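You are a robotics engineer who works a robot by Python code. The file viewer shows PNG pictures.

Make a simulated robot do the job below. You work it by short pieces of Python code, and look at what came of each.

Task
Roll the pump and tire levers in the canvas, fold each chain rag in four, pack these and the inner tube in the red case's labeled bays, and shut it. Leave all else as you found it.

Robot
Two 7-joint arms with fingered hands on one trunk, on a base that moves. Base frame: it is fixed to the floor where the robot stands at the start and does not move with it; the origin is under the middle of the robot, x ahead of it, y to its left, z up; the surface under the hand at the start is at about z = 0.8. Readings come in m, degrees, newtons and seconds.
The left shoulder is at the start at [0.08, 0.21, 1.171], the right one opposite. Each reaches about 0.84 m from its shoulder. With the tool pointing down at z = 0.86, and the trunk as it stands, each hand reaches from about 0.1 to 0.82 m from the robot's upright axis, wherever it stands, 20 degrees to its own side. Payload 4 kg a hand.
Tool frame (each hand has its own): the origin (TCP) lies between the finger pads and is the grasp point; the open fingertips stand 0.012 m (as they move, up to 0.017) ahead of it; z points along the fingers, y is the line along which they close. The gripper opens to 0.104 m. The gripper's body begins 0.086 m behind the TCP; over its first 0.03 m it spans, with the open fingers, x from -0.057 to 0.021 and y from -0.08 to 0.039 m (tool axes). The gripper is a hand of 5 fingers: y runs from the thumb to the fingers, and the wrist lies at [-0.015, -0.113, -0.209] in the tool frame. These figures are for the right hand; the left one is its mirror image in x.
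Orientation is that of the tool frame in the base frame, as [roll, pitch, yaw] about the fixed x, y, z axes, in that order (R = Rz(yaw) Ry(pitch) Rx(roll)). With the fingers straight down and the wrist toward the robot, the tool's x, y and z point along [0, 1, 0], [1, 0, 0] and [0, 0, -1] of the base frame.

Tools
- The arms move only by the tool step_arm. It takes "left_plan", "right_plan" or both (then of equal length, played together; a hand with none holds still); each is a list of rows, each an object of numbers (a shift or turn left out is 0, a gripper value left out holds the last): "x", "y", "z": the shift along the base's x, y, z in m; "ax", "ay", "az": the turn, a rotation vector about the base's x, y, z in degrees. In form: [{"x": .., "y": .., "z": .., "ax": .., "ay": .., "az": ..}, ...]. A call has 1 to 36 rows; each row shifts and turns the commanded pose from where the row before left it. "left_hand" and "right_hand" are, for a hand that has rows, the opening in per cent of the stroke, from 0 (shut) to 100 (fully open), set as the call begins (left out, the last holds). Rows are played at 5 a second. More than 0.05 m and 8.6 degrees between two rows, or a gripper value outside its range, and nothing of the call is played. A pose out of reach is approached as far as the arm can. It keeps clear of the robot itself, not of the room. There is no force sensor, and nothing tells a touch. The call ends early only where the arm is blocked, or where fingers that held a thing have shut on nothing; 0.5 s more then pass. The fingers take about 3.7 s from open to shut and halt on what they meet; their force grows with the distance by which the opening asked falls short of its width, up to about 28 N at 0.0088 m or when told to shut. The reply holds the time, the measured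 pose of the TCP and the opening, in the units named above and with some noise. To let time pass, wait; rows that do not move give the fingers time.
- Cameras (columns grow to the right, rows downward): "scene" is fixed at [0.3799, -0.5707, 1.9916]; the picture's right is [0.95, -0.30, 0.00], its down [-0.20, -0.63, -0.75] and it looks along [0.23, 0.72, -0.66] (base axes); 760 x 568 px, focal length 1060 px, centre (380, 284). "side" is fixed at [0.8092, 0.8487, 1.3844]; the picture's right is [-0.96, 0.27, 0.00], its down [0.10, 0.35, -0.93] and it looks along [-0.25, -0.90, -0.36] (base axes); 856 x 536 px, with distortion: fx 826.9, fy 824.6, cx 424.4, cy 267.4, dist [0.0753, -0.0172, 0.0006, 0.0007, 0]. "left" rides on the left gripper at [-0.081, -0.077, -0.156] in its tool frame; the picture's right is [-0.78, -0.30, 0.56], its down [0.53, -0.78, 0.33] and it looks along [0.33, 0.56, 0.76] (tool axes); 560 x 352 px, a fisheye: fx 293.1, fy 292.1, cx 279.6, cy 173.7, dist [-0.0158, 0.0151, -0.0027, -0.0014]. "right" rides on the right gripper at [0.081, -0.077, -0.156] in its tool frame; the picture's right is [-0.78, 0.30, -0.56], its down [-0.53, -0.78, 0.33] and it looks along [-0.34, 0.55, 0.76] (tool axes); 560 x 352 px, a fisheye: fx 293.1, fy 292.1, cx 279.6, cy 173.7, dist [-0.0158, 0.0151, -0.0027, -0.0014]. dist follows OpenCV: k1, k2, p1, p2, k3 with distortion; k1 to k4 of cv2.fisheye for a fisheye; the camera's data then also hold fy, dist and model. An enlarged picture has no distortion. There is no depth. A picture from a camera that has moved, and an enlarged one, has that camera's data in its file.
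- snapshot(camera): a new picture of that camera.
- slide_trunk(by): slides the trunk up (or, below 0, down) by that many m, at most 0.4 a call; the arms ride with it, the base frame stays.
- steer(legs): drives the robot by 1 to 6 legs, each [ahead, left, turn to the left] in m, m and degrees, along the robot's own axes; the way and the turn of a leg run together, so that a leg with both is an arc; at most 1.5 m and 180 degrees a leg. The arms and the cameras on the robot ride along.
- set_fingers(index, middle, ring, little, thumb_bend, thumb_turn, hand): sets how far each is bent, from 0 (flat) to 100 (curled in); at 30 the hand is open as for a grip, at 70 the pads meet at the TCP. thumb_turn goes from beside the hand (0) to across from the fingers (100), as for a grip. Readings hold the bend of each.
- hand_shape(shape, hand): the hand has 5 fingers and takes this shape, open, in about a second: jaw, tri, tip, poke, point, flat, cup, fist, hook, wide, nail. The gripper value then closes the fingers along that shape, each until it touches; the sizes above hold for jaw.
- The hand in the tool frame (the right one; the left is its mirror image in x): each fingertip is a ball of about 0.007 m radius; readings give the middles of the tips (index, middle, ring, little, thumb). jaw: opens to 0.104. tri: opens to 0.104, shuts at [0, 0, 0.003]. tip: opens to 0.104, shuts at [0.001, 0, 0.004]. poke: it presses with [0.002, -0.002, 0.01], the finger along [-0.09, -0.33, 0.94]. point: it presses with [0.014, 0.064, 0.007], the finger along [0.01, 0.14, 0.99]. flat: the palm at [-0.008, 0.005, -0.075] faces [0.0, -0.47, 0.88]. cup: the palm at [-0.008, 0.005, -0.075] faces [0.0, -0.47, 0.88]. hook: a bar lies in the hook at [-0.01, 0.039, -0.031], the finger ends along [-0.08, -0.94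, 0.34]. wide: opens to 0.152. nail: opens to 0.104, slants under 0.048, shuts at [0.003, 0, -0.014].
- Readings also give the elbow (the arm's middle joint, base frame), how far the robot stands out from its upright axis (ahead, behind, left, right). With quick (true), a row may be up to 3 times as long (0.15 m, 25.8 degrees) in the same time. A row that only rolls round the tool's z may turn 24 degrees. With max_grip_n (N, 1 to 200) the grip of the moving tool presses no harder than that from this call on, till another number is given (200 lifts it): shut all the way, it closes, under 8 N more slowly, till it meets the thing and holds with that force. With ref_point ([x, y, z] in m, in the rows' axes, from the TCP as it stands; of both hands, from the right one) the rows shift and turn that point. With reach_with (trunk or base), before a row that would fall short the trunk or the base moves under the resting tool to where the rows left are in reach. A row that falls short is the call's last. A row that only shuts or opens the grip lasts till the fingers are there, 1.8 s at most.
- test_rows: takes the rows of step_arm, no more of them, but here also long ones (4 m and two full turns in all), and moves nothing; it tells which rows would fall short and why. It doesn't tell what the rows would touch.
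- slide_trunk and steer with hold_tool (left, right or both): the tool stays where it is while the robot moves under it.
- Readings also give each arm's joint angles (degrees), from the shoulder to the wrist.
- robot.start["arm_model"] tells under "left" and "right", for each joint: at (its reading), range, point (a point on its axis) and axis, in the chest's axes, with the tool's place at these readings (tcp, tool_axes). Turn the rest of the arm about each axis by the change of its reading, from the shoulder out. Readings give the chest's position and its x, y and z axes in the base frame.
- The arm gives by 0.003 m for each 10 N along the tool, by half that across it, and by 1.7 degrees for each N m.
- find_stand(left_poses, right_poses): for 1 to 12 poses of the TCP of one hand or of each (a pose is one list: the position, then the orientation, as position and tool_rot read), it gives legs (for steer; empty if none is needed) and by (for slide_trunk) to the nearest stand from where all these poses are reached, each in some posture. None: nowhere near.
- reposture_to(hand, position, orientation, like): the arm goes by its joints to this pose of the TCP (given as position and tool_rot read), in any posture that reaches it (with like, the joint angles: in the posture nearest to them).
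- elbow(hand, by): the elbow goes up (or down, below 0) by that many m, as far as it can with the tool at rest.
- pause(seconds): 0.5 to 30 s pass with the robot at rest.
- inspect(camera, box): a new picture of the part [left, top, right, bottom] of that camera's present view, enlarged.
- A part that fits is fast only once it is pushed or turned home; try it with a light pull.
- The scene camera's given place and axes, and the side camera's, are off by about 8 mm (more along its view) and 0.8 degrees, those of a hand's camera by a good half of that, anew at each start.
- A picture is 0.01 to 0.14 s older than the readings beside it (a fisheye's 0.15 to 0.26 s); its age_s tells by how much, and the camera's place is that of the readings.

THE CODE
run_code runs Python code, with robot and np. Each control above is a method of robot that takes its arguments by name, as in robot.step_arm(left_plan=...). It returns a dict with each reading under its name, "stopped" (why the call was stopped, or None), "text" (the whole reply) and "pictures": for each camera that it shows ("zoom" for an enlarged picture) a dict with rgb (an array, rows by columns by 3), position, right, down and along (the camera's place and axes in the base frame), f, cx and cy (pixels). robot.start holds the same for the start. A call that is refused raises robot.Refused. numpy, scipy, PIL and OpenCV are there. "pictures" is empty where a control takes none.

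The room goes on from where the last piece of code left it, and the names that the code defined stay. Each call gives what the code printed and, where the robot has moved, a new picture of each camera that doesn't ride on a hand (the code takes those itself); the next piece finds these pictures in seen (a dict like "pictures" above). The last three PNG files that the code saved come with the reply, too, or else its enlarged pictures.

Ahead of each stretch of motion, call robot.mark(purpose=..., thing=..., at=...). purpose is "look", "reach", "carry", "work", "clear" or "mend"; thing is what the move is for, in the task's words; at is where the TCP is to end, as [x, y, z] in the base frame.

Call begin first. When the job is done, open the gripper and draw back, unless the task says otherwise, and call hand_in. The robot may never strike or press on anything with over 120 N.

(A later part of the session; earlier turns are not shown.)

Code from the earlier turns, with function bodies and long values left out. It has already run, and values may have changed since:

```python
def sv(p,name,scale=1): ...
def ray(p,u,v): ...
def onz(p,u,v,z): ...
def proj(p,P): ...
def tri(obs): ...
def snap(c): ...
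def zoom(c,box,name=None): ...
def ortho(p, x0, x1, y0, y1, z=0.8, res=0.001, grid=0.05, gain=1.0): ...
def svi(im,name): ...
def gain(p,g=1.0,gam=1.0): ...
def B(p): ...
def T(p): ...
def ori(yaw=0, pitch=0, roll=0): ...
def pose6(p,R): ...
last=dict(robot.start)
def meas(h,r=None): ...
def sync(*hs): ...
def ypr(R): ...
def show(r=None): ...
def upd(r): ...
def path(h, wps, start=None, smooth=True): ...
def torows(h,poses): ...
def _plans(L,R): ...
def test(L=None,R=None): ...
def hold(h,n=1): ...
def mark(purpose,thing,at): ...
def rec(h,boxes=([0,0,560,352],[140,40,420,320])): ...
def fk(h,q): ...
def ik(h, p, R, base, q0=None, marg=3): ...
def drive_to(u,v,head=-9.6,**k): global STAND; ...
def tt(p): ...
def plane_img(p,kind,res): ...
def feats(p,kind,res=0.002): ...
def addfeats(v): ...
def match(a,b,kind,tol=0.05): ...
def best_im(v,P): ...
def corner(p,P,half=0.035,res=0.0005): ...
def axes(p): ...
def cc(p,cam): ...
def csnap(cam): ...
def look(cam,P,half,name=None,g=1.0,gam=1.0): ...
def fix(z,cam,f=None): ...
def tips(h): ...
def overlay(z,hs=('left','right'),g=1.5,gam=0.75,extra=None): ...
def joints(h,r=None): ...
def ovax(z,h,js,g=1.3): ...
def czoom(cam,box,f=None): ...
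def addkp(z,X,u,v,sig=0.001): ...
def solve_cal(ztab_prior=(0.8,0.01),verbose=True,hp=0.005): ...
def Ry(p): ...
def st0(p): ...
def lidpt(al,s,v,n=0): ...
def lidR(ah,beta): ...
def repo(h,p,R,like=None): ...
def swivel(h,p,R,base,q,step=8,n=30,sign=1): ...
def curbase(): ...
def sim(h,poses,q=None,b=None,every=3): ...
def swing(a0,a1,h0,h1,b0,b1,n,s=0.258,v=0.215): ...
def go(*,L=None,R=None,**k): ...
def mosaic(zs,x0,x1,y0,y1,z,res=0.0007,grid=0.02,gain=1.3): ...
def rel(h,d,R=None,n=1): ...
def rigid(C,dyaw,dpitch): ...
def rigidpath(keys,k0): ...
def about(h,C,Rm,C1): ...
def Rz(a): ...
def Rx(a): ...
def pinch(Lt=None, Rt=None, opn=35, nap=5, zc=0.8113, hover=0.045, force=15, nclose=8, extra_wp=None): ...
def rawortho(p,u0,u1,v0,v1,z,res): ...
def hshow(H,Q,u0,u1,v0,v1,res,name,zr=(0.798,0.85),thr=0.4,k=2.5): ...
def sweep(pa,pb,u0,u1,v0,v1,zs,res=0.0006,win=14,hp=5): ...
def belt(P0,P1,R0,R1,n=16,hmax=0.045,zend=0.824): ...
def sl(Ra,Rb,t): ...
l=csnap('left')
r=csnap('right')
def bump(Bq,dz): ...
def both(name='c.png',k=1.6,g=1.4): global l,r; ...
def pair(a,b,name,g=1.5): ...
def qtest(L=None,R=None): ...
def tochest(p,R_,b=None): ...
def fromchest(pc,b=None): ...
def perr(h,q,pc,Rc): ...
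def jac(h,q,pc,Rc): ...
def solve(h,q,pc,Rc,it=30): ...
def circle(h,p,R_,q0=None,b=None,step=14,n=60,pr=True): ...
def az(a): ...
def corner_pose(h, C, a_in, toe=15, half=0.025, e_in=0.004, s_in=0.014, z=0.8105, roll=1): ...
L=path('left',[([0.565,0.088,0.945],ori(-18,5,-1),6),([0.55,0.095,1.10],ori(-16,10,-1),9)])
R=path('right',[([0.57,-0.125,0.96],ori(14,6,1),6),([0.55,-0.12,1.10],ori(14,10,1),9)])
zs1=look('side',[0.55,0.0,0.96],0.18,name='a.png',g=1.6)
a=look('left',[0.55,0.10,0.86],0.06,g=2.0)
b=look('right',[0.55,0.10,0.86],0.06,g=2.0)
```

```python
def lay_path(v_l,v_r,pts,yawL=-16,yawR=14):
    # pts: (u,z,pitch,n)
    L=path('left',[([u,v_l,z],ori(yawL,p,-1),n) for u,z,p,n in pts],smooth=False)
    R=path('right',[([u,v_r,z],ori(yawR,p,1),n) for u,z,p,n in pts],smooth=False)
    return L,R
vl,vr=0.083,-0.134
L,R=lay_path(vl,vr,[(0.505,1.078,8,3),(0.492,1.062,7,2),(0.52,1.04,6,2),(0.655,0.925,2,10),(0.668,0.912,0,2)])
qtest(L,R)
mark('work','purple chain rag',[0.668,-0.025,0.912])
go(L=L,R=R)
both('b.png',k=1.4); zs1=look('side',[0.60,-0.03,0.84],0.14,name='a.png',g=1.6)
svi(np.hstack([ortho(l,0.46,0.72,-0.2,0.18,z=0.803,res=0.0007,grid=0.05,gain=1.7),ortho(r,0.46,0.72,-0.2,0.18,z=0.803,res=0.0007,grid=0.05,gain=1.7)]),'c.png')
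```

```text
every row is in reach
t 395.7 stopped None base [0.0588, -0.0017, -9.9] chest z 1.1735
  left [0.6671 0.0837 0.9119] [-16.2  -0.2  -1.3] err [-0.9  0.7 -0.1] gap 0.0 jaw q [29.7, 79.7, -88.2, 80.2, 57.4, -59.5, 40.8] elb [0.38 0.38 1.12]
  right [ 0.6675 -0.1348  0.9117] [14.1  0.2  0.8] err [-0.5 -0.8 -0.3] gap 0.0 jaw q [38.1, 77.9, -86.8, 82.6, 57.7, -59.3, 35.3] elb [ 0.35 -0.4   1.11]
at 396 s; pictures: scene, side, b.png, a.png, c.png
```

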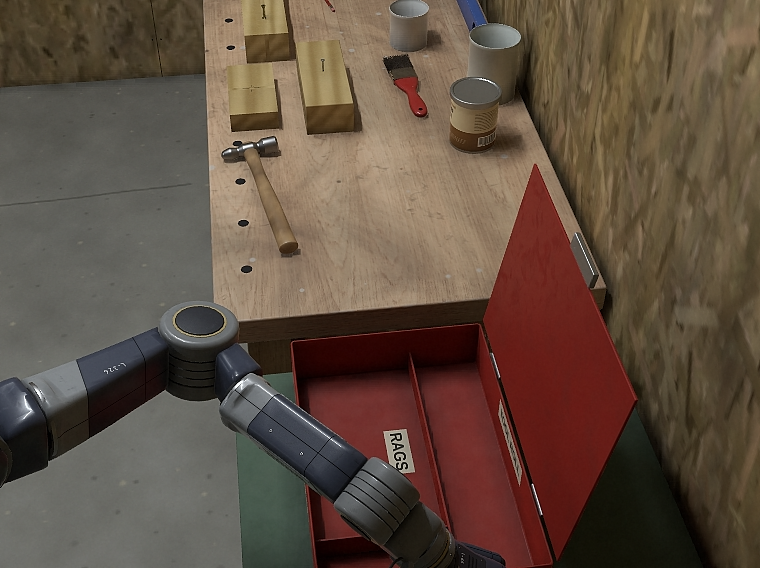

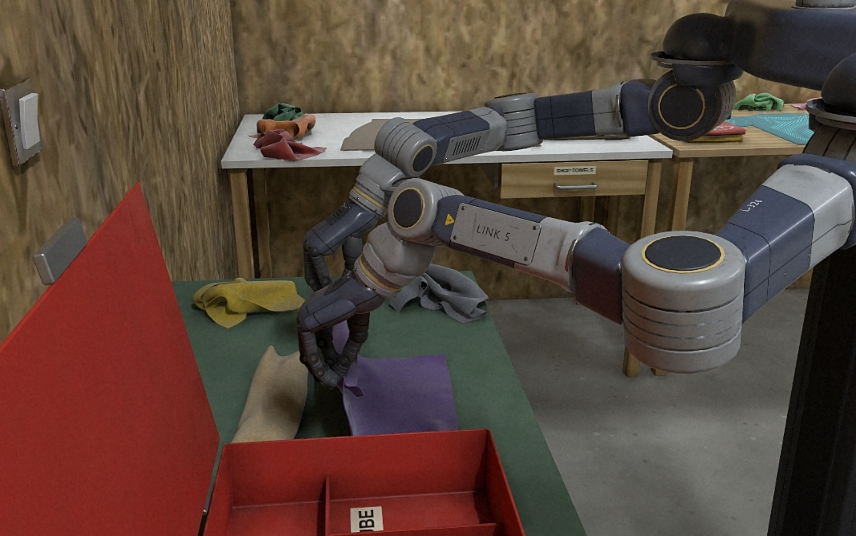

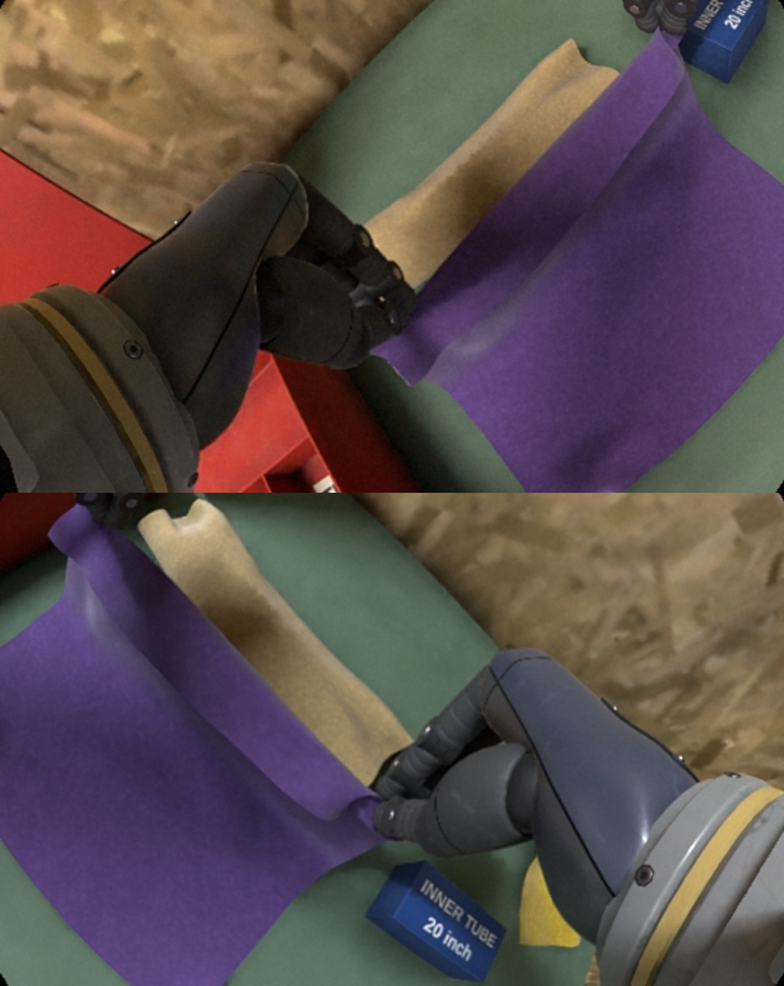

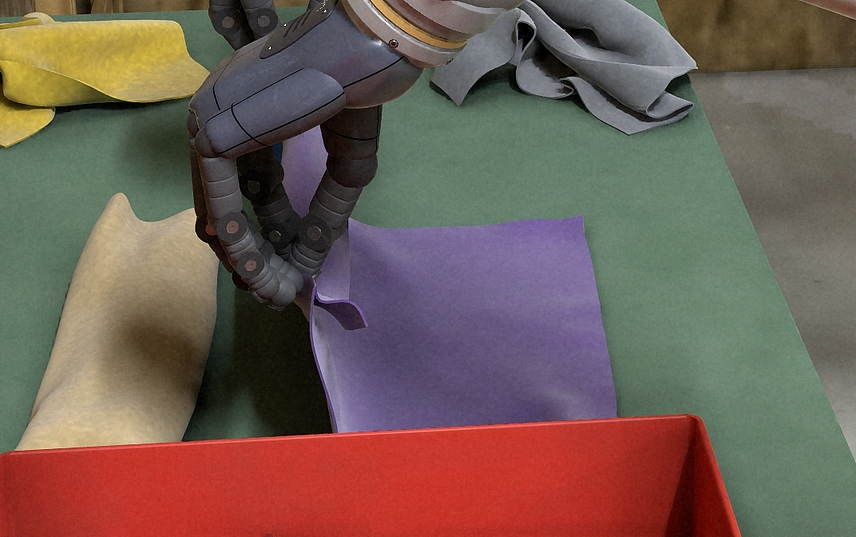

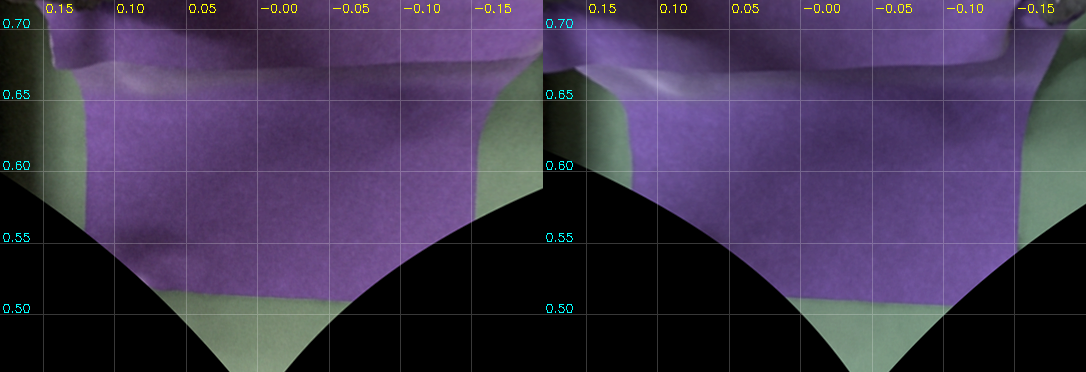

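```python
mark('work','purple chain rag',[0.548,-0.025,0.822])
L=path('left',[([0.62,0.083,0.893],ori(-17,-4,-1),4),([0.58,0.083,0.868],ori(-18,-9,-1),3),([0.56,0.083,0.846],ori(-19,-12,-1),3)])
R=path('right',[([0.61,-0.134,0.893],ori(13,-4,1),4),([0.563,-0.134,0.868],ori(12,-9,1),3),([0.541,-0.134,0.846],ori(11,-12,1),3)])
qtest(L,R)
go(L=L,R=R)
both('b.png',k=1.4); zs1=look('side',[0.56,-0.05,0.83],0.09,name='a.png',g=1.8)
a=look('left',[0.535,0.09,0.815],0.06); b=look('right',[0.52,-0.13,0.815],0.06); pair(a,b,'c.png',g=2.0)
```

```text
every row is in reach
t 398.2 stopped None base [0.0588, -0.0017, -9.9] chest z 1.1727
  left [0.5588 0.0833 0.8458] [-19.  -12.3  -1.2] err [-1.2  0.3 -0.2] gap 0.0 jaw q [33.9, 75.3, -96.4, 92.7, 58.1, -65.6, 46.1] elb [0.37 0.39 1.1 ]
  right [ 0.5401 -0.1349  0.8457] [ 10.9 -12.    1. ] err [-0.9 -0.9 -0.3] gap 0.0 jaw q [45.9, 72.4, -96.5, 100.4, 53.5, -69.0, 48.9] elb [ 0.32 -0.42  1.08]
at 398 s; pictures: scene, side, b.png, a.png, c.png
```

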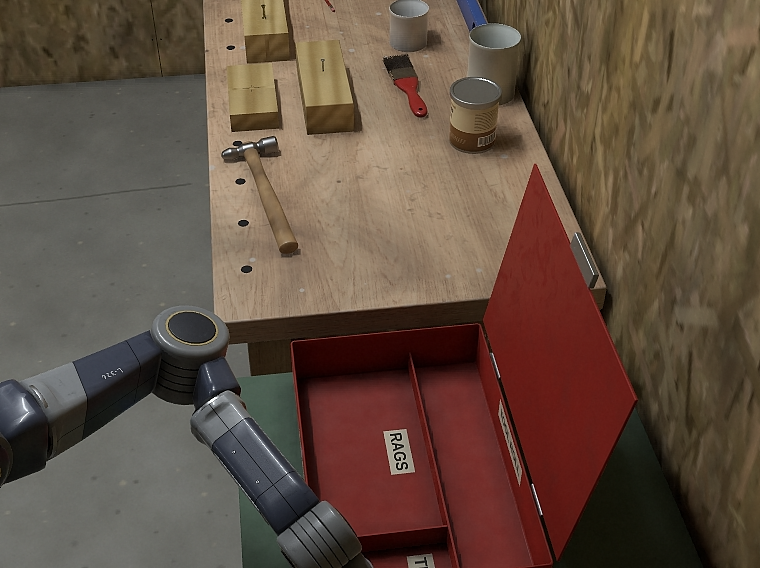

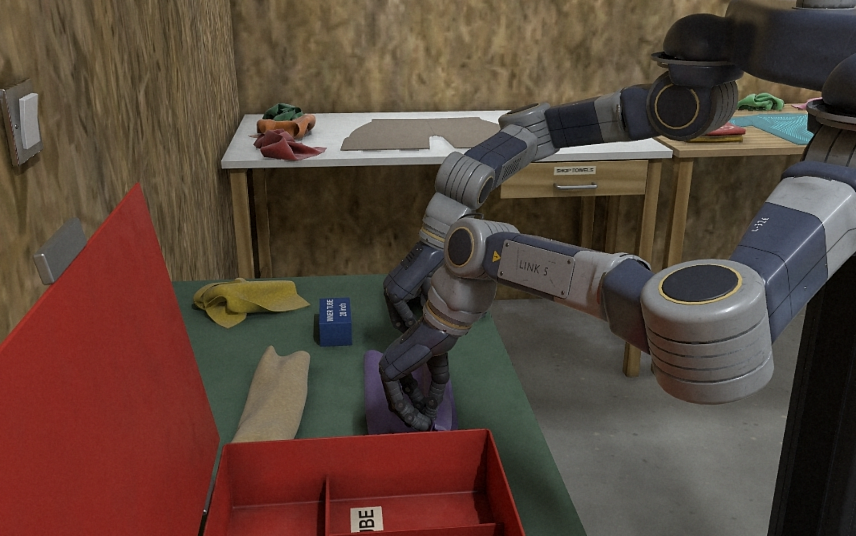

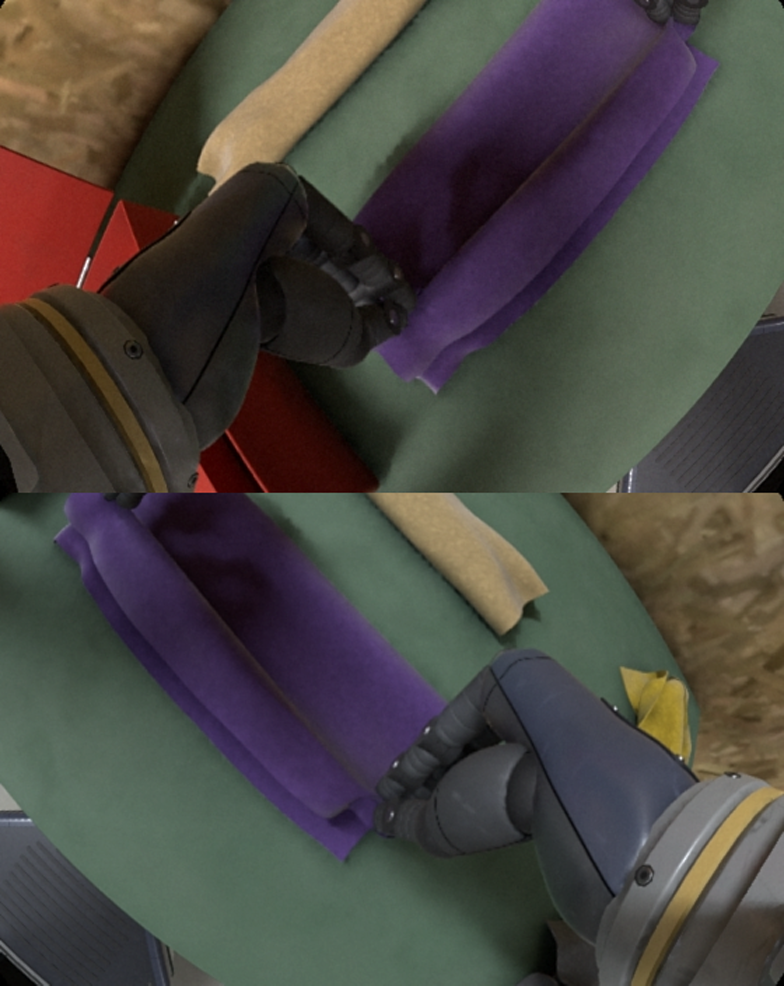

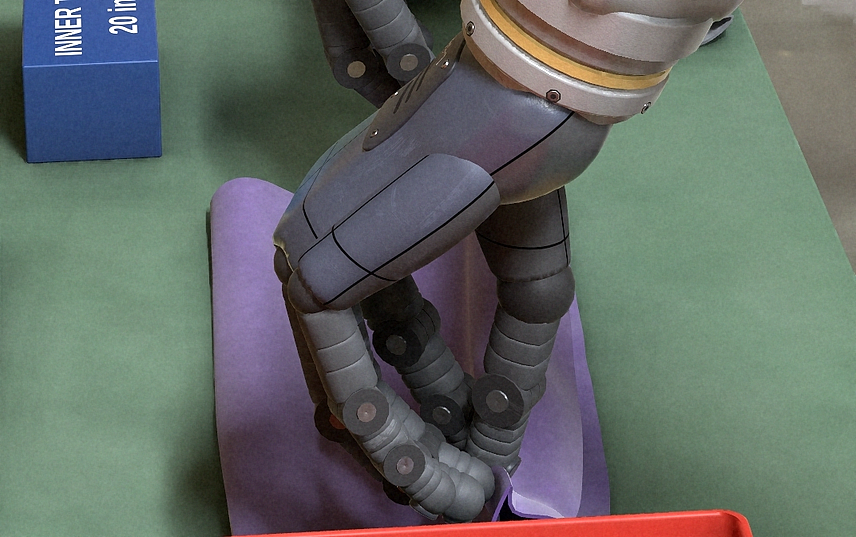

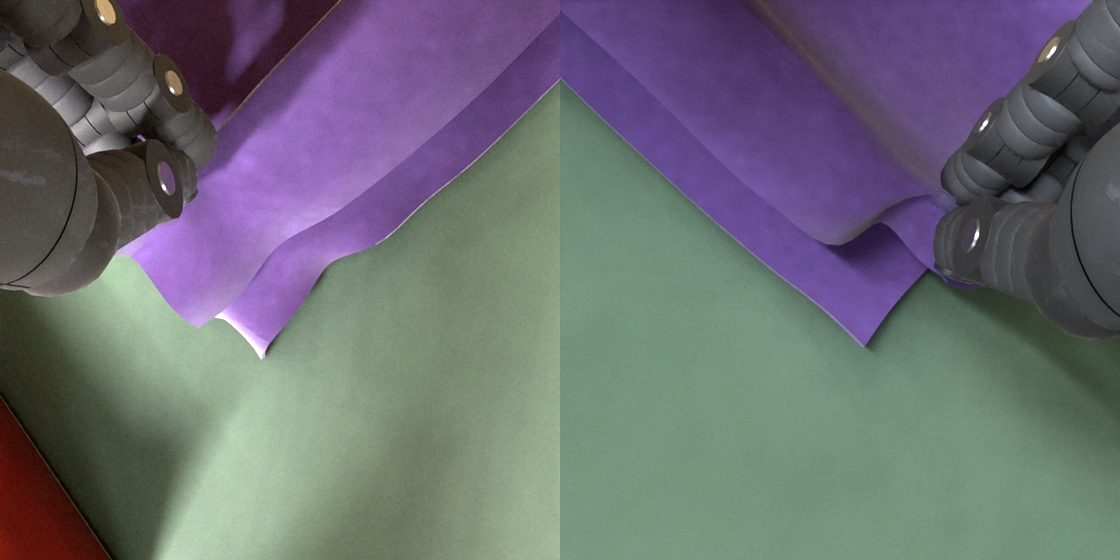

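```python
L=path('left',[([0.561,0.083,0.821],ori(-19,-8,-1),4)]); R=path('right',[([0.541,-0.134,0.821],ori(11,-8,1),4)])
go(L=L,R=R)
mark('clear','purple chain rag',[0.57,-0.016,0.92])
L=hold('left',3)+path('left',[([0.558,0.083,0.87],ori(-19,-5,-1),4),([0.575,0.02,0.93],ori(-75,0,0),9)])
R=hold('right',3)+path('right',[([0.538,-0.135,0.87],ori(11,-5,1),4),([0.56,-0.27,0.97],ori(20,10,0),9)])
qtest(L,R)
go(L=L,R=R,lh=40,rh=40,max_grip_n=20)
both('b.png',k=1.4); zs1=look('side',[0.57,-0.03,0.82],0.12,name='a.png',g=1.8)
svi(np.hstack([ortho(l,0.46,0.70,-0.2,0.18,z=0.805,res=0.0007,grid=0.05,gain=1.7),ortho(r,0.46,0.70,-0.2,0.18,z=0.805,res=0.0007,grid=0.05,gain=1.7)]),'c.png')
```

```text
t 399.6 stopped None base [0.0588, -0.0017, -9.9] chest z 1.1727
  left [0.5595 0.0833 0.8222] [-19.1  -8.3  -1.3] err [-1.5  0.3  1.2] gap 0.0 jaw q [36.2, 71.3, -99.5, 94.0, 49.9, -60.9, 48.6] elb [0.36 0.4  1.08]
  right [ 0.5396 -0.1344  0.8213] [11.  -7.8  0.8] err [-1.4 -0.4  0.3] gap 0.0 jaw q [48.3, 68.1, -100.6, 101.7, 44.2, -64.5, 51.6] elb [ 0.31 -0.43  1.06]
every row is in reach
t 405.0 stopped None base [0.0588, -0.0017, -9.9] chest z 1.173
  left [0.5744 0.0204 0.931 ] [-75.1  -0.   -0.3] err [-0.6  0.4  1. ] gap 0.0406 jaw q [29.9, 78.9, -83.6, 81.4, 94.8, -61.2, -28.0] elb [0.38 0.38 1.11]
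  right [ 0.5591 -0.2705  0.9696] [19.8  9.9 -0.2] err [-0.9 -0.5 -0.4] gap 0.0422 jaw q [78.8, 80.3, -86.6, 109.5, 72.2, -50.3, 13.0] elb [ 0.17 -0.5   1.12]
at 405 s; pictures: scene, side, b.png, a.png, c.png
```

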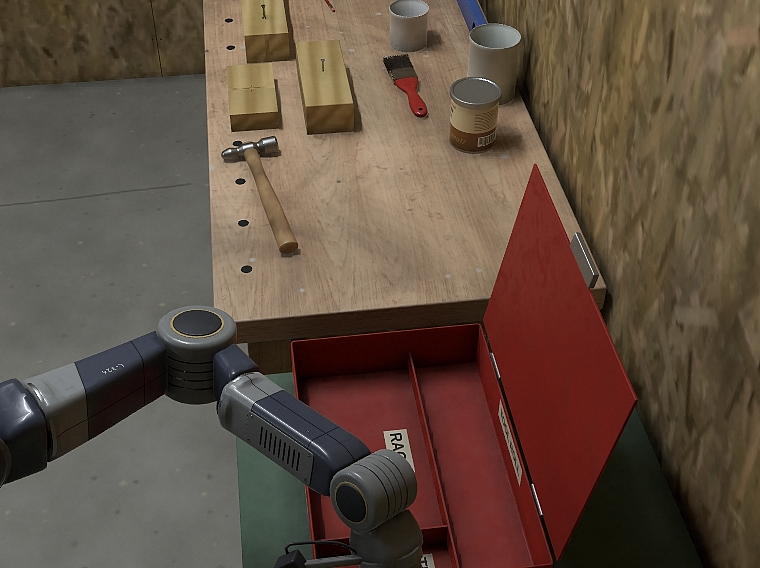

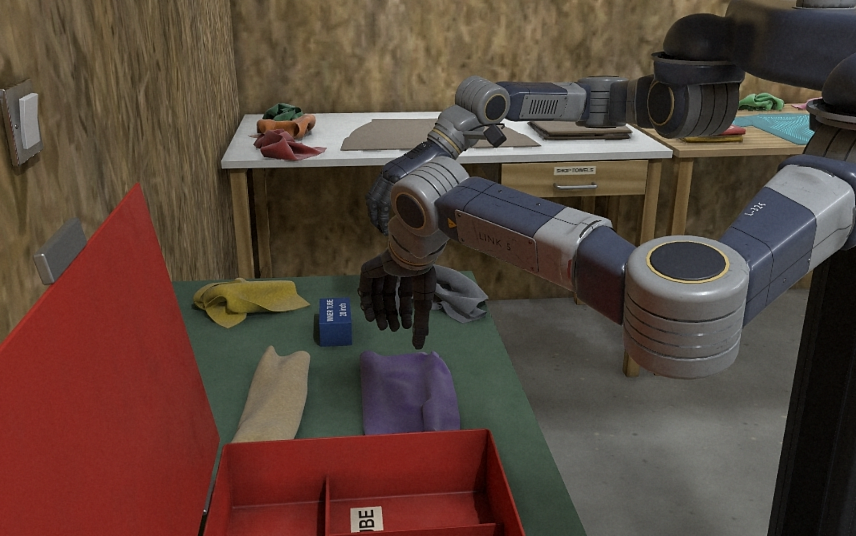

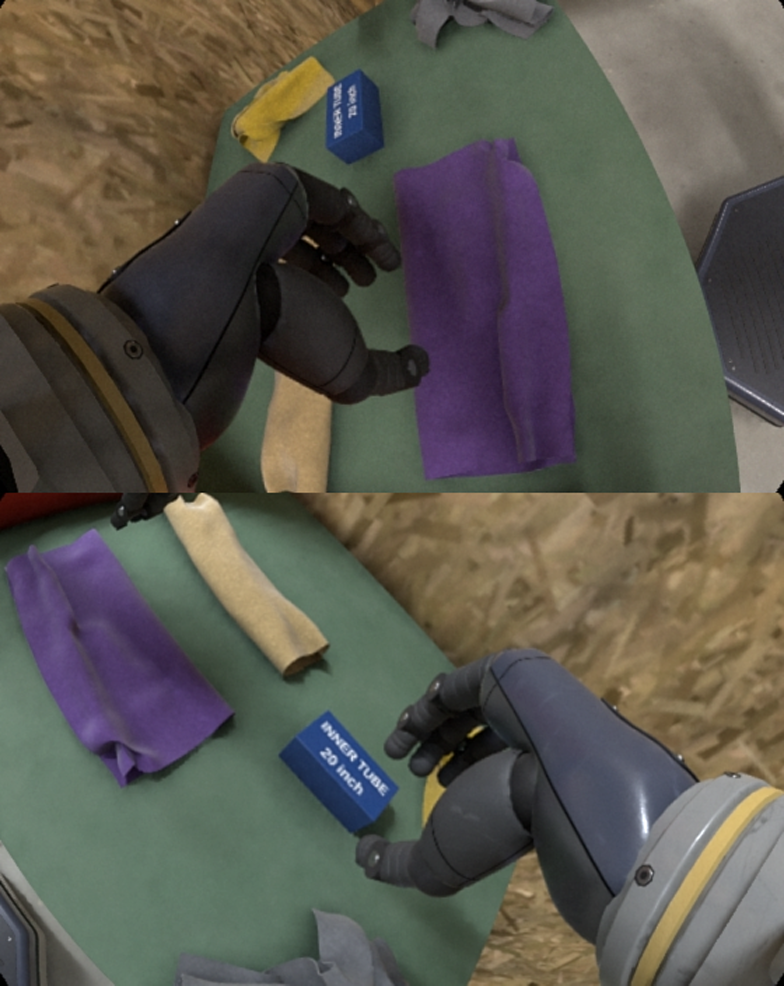

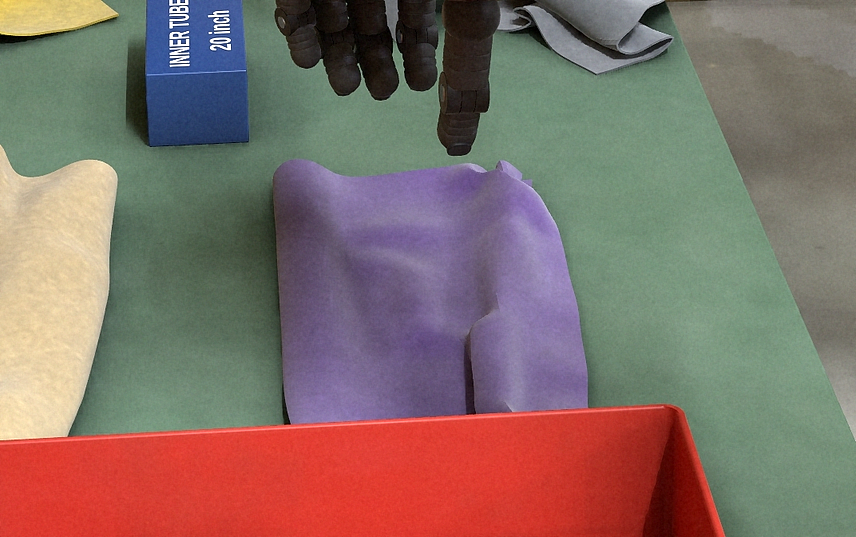

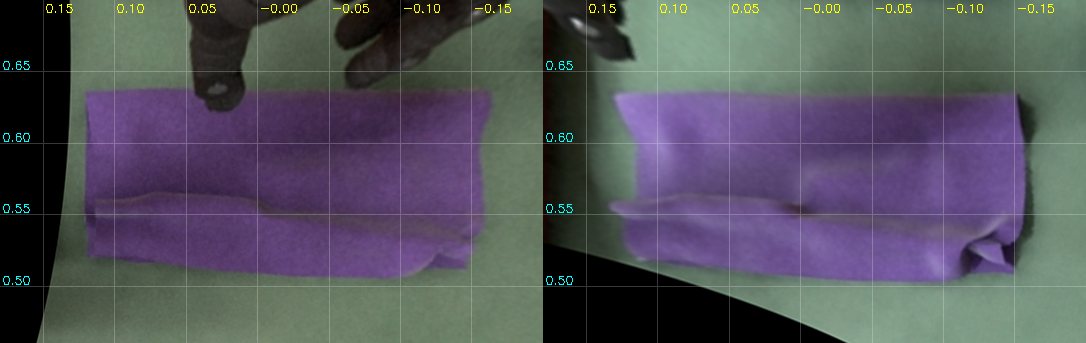

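```python
PL=np.array([0.574,-0.017,0.8118]); RL=ori(-91,1,0)
mark('reach','purple chain rag',PL)
L=path('left',[(PL+[0,0,0.045],RL,6),(PL,RL,4)])
go(L=L,lh=68,max_grip_n=20)
print(np.round(last['left_fingertips'],4).tolist())
a=look('left',PL,0.08)
go(L=hold('left',17),lh=0,max_grip_n=7.5)
b=look('left',PL,0.08); pair(a,b,'a.png',g=1.8)
both('b.png',k=1.4)
svi(np.hstack([ortho(l,0.46,0.70,-0.2,0.18,z=0.805,res=0.0007,grid=0.05,gain=1.7),ortho(r,0.46,0.70,-0.2,0.18,z=0.805,res=0.0007,grid=0.05,gain=1.7)]),'c.png')
```

```text
t 407.5 stopped None base [0.0588, -0.0017, -9.9] chest z 1.1737
  left [ 0.5732 -0.0168  0.8132] [-91.    0.7   0. ] err [-0.8  0.2  1.4] gap 0.0707 jaw q [19.4, 66.3, -86.2, 63.6, 98.0, -58.5, -56.7] elb [0.39 0.32 1.05]
  right [ 0.5589 -0.2707  0.9695] [19.8  9.9 -0.2] err [-1.1 -0.7 -0.5] gap 0.0422 jaw q [78.8, 80.2, -86.7, 109.5, 72.1, -50.2, 13.0] elb [ 0.17 -0.5   1.12]
[[-0.0059, 0.0427, 0.004], [0.0111, 0.0425, 0.0034], [0.0265, 0.0428, -0.0007], [0.0429, 0.0442, -0.0135], [-0.0005, -0.0425, 0.0029]]
t 414.0 stopped None base [0.0588, -0.0017, -9.9] chest z 1.1737
  left [ 0.5731 -0.0171  0.8145] [-91.    0.9  -0. ] err [-0.9 -0.1  2.7] gap 0.0 jaw q [19.5, 66.3, -86.1, 63.8, 98.0, -58.5, -56.6] elb [0.39 0.32 1.05]
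  right [ 0.5589 -0.2707  0.9697] [19.8  9.9 -0.2] err [-1.1 -0.7 -0.3] gap 0.0422 jaw q [78.8, 80.2, -86.7, 109.5, 72.1, -50.2, 13.0] elb [ 0.17 -0.5   1.12]
at 414 s; pictures: scene, side, a.png, b.png, c.png
```

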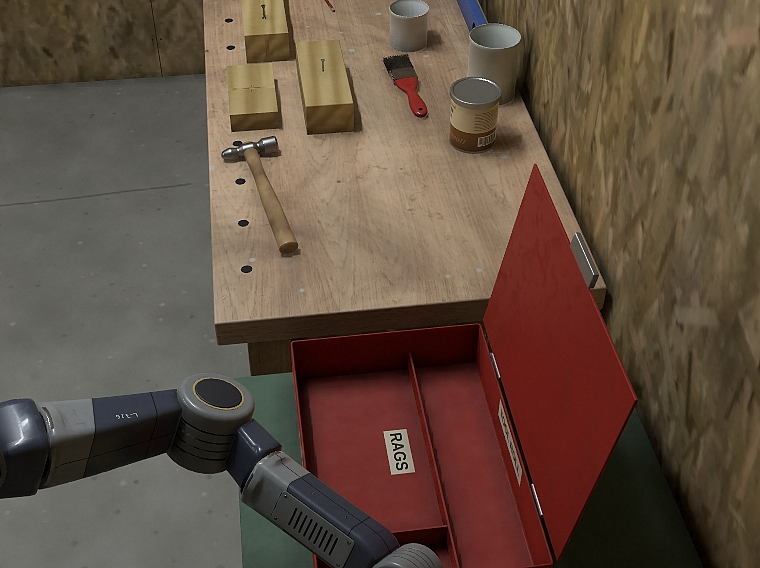

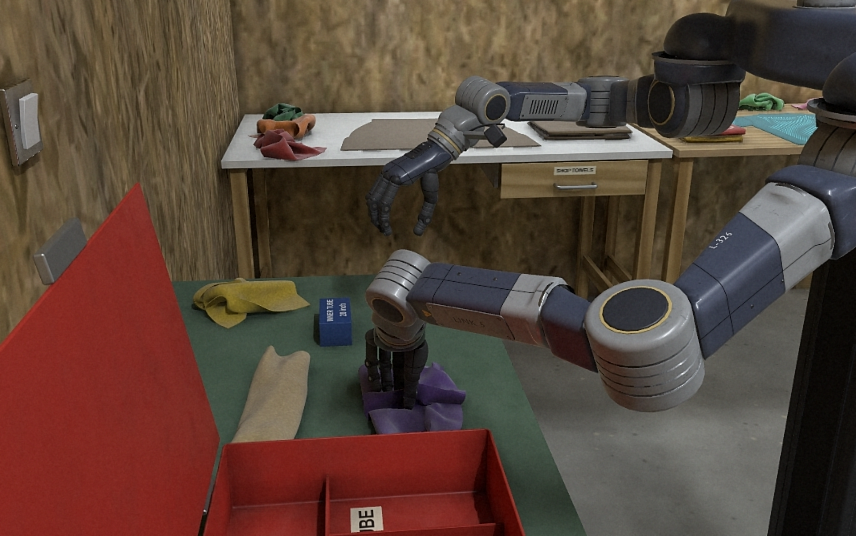

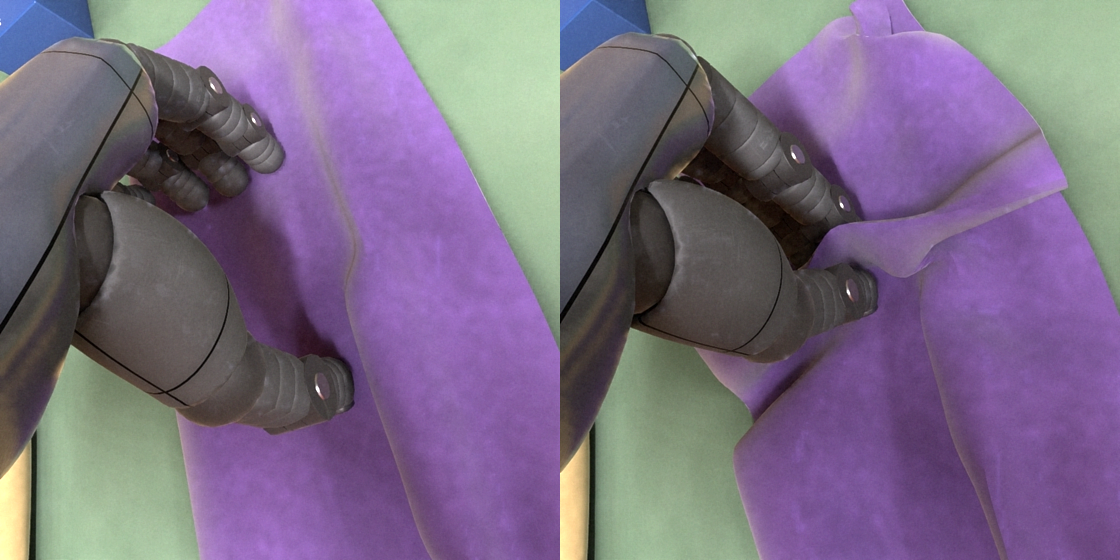

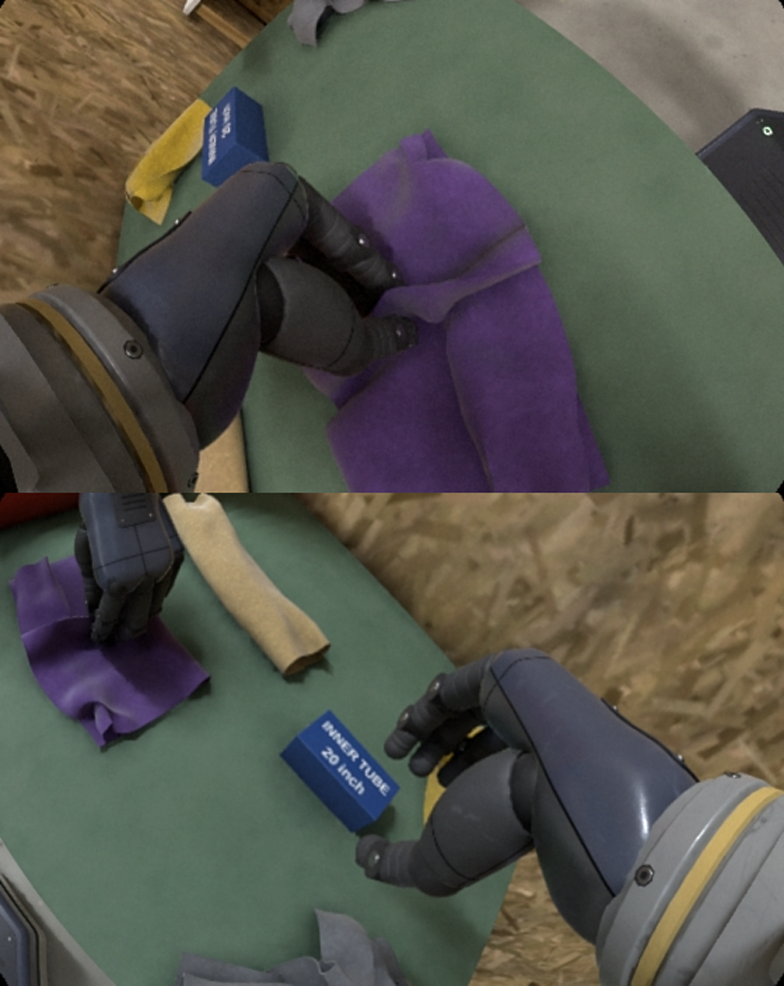

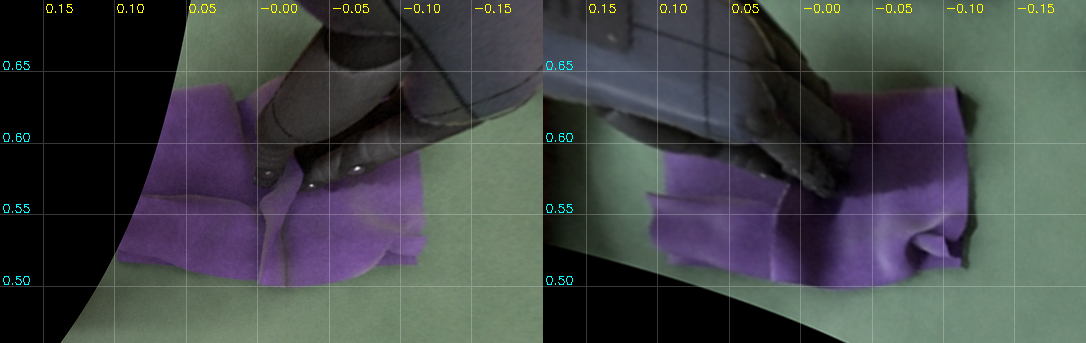

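```python
mark('work','purple chain rag',[0.60,-0.017,0.95])
go(L=path('left',[([0.578,-0.017,0.88],RL,5),([0.60,-0.017,0.95],RL,5)])+[(np.array([0.60,-0.017,0.95]),RL)]*2,lh=0,max_grip_n=15)
both('b.png',k=1.4); zs1=look('side',[0.60,-0.02,0.87],0.10,name='a.png',g=1.8)
a=look('left',[0.60,-0.017,0.87],0.10); b=look('right',[0.60,-0.017,0.87],0.10); pair(a,b,'c.png',g=2)
```

```text
t 416.6 stopped None base [0.0588, -0.0017, -9.9] chest z 1.172
  left [ 0.5992 -0.0167  0.9509] [-91.    0.8  -0.1] err [-0.8  0.3  0.9] gap 0.0 jaw q [17.5, 80.9, -77.8, 63.5, 104.5, -70.9, -49.8] elb [0.41 0.32 1.12]
  right [ 0.5591 -0.2707  0.9696] [19.8  9.9 -0.2] err [-0.9 -0.7 -0.4] gap 0.0422 jaw q [78.8, 80.4, -86.5, 109.6, 72.3, -50.4, 13.0] elb [ 0.17 -0.5   1.12]
at 418 s; pictures: scene, side, b.png, a.png, c.png
```

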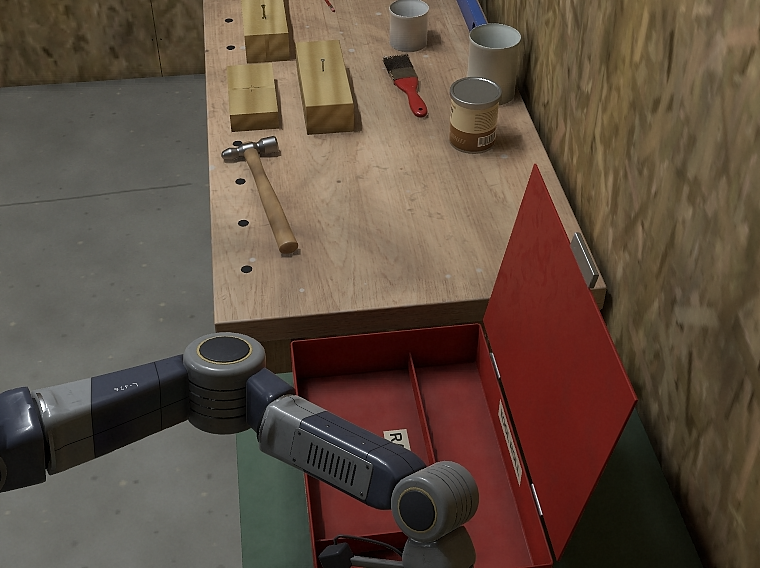

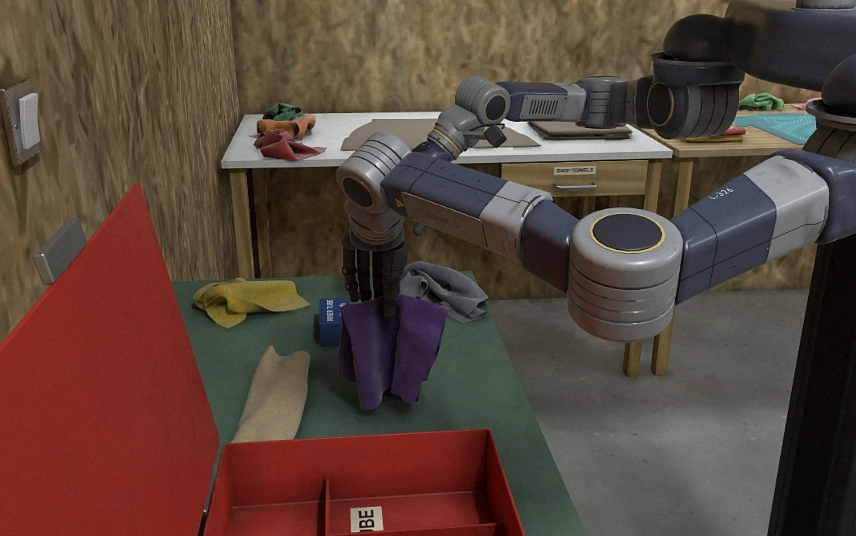

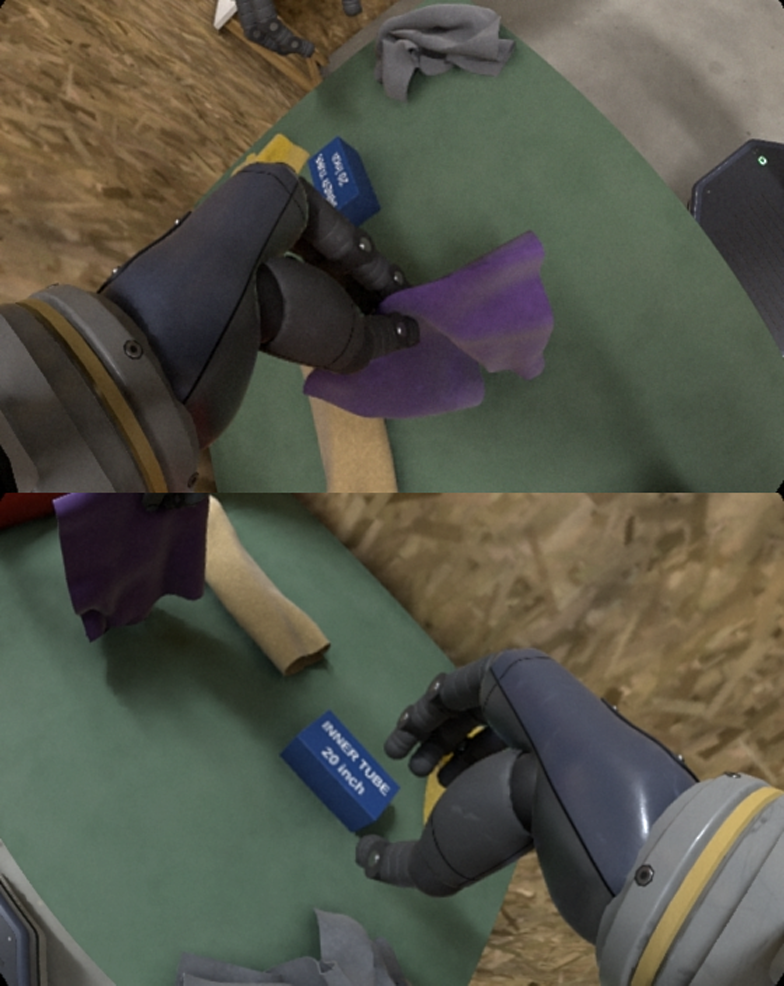

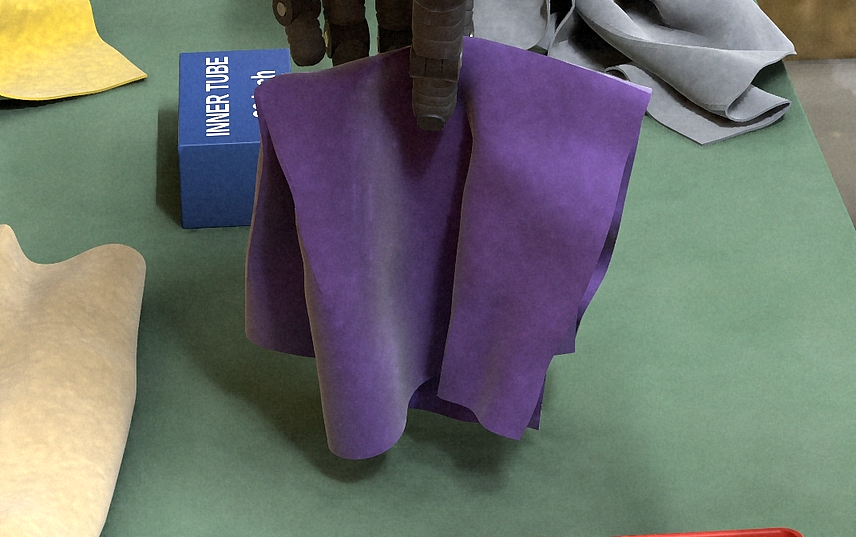

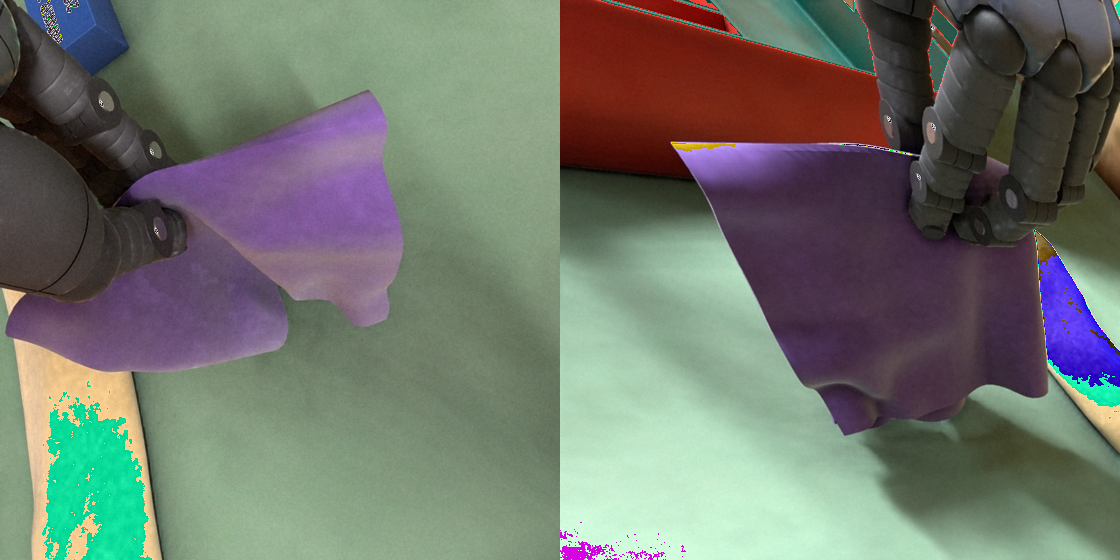

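```python
def pair(a,b,name,g=1.5): svi(np.clip(np.hstack([a['rgb'],b['rgb']]).astype(np.float32)*g,0,255).astype(np.uint8),name)
mark('work','purple chain rag',[0.632,0.116,0.823])
RL=ori(-91,0,0)
L=path('left',[([0.63,-0.045,0.943],RL,3),([0.632,-0.005,0.918],RL,4),([0.632,0.09,0.845],RL,8),([0.632,0.116,0.823],RL,3)],smooth=False)
go(L=L)
both('b.png',k=1.4); zs1=look('side',[0.63,0.03,0.83],0.10,name='a.png',g=1.8)
b=look('right',[0.63,0.05,0.82],0.09,name='c.png',g=1.9)
```

```text
t 422.1 stopped None base [0.0588, -0.0017, -9.9] chest z 1.1725
  left [0.6313 0.1168 0.8236] [-91.   -0.3  -0.2] err [-0.7  0.8  0.6] gap 0.0 jaw q [27.4, 69.2, -81.1, 50.0, 104.4, -71.9, -76.6] elb [0.38 0.36 1.06]
  right [ 0.5593 -0.2704  0.9696] [19.8  9.9 -0.2] err [-0.7 -0.4 -0.4] gap 0.0422 jaw q [78.8, 80.4, -86.5, 109.5, 72.3, -50.3, 12.9] elb [ 0.17 -0.5   1.12]
at 422 s; pictures: scene, side, b.png, a.png, c.png
```

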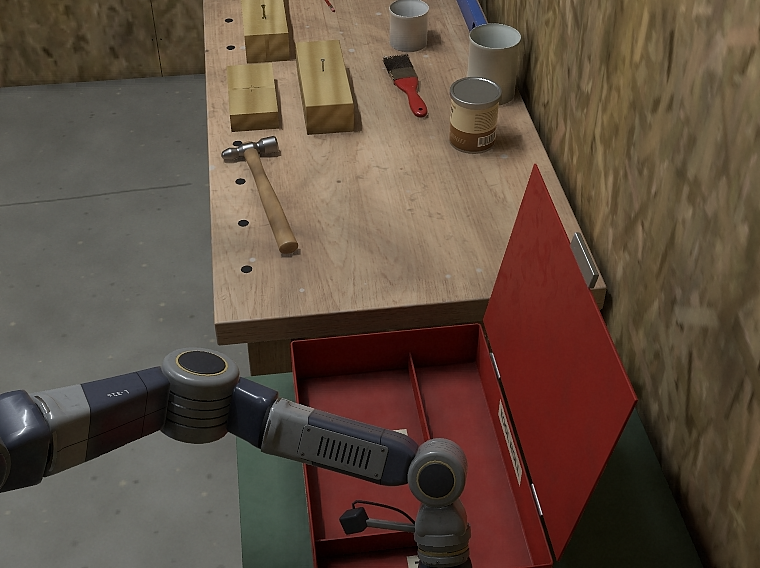

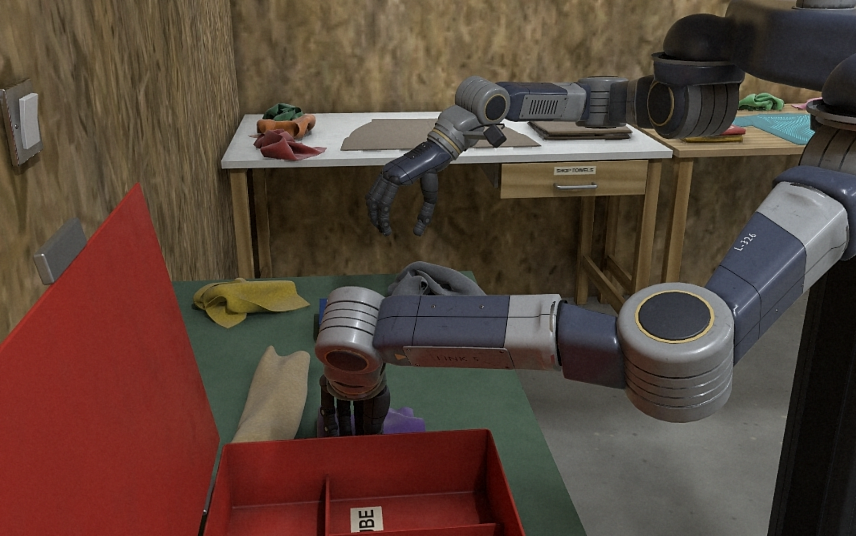

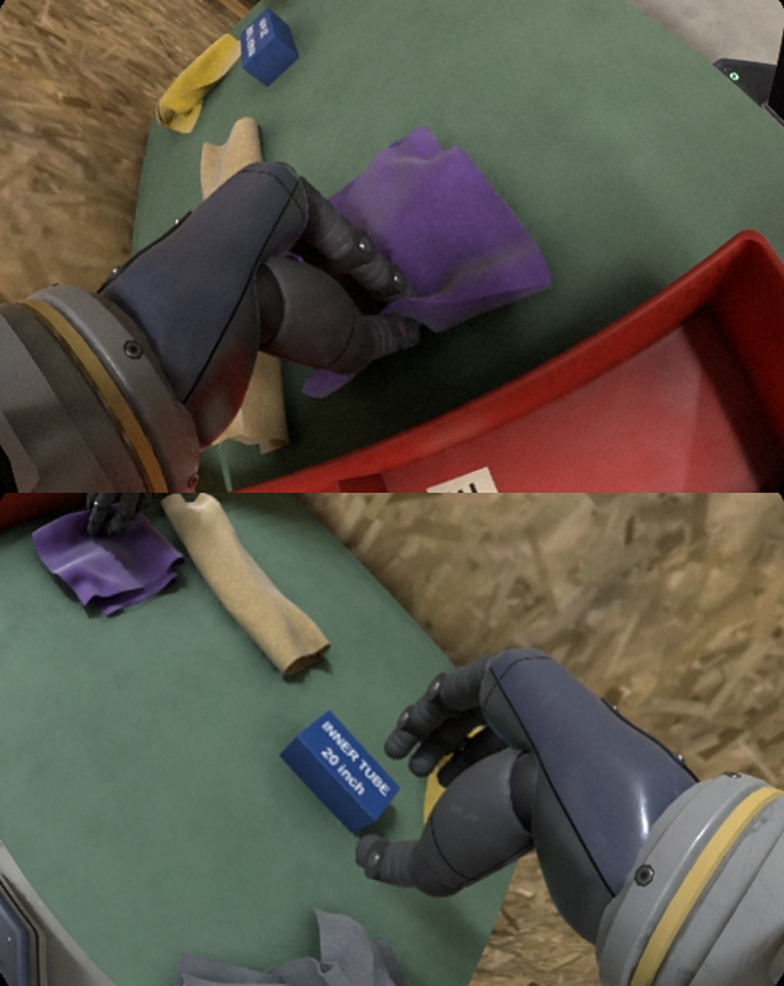

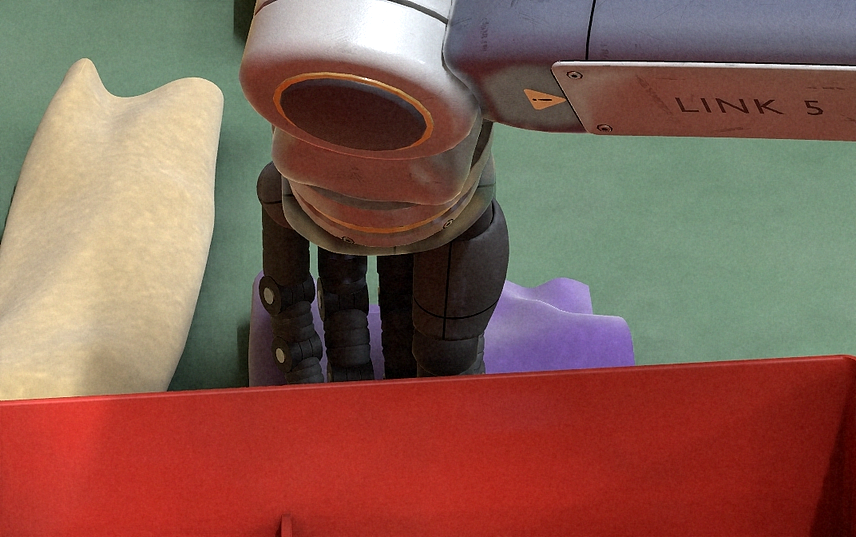

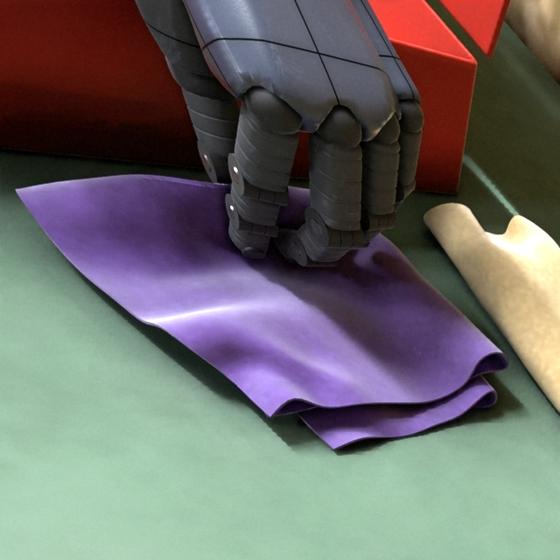

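```python
mark('clear','purple chain rag',[0.60,0.08,0.94])
L=hold('left',3)+path('left',[([0.632,0.114,0.875],RL,4),([0.58,0.07,0.95],ori(-50,5,0),6)])
go(L=L,lh=30,max_grip_n=20)
a=look('left',[0.63,0.07,0.81],0.10); b=look('right',[0.63,0.07,0.81],0.09); pair(a,b,'a.png',g=1.9)
svi(ortho(a,0.53,0.73,-0.02,0.18,z=0.81,res=0.0004,grid=0.02,gain=1.8),'b.png')
```

```text
t 426.0 stopped None base [0.0588, -0.0017, -9.9] chest z 1.1726
  left [0.5792 0.0712 0.9511] [-50.1   4.7  -0.1] err [-0.8  1.2  1.1] gap 0.0319 jaw q [43.2, 81.3, -86.6, 96.6, 79.2, -52.6, 3.7] elb [0.34 0.43 1.13]
  right [ 0.5594 -0.2706  0.9696] [19.8  9.9 -0.2] err [-0.6 -0.6 -0.4] gap 0.0422 jaw q [78.7, 80.4, -86.6, 109.4, 72.3, -50.3, 12.9] elb [ 0.17 -0.5   1.12]
at 426 s; pictures: scene, side, a.png, b.png
```

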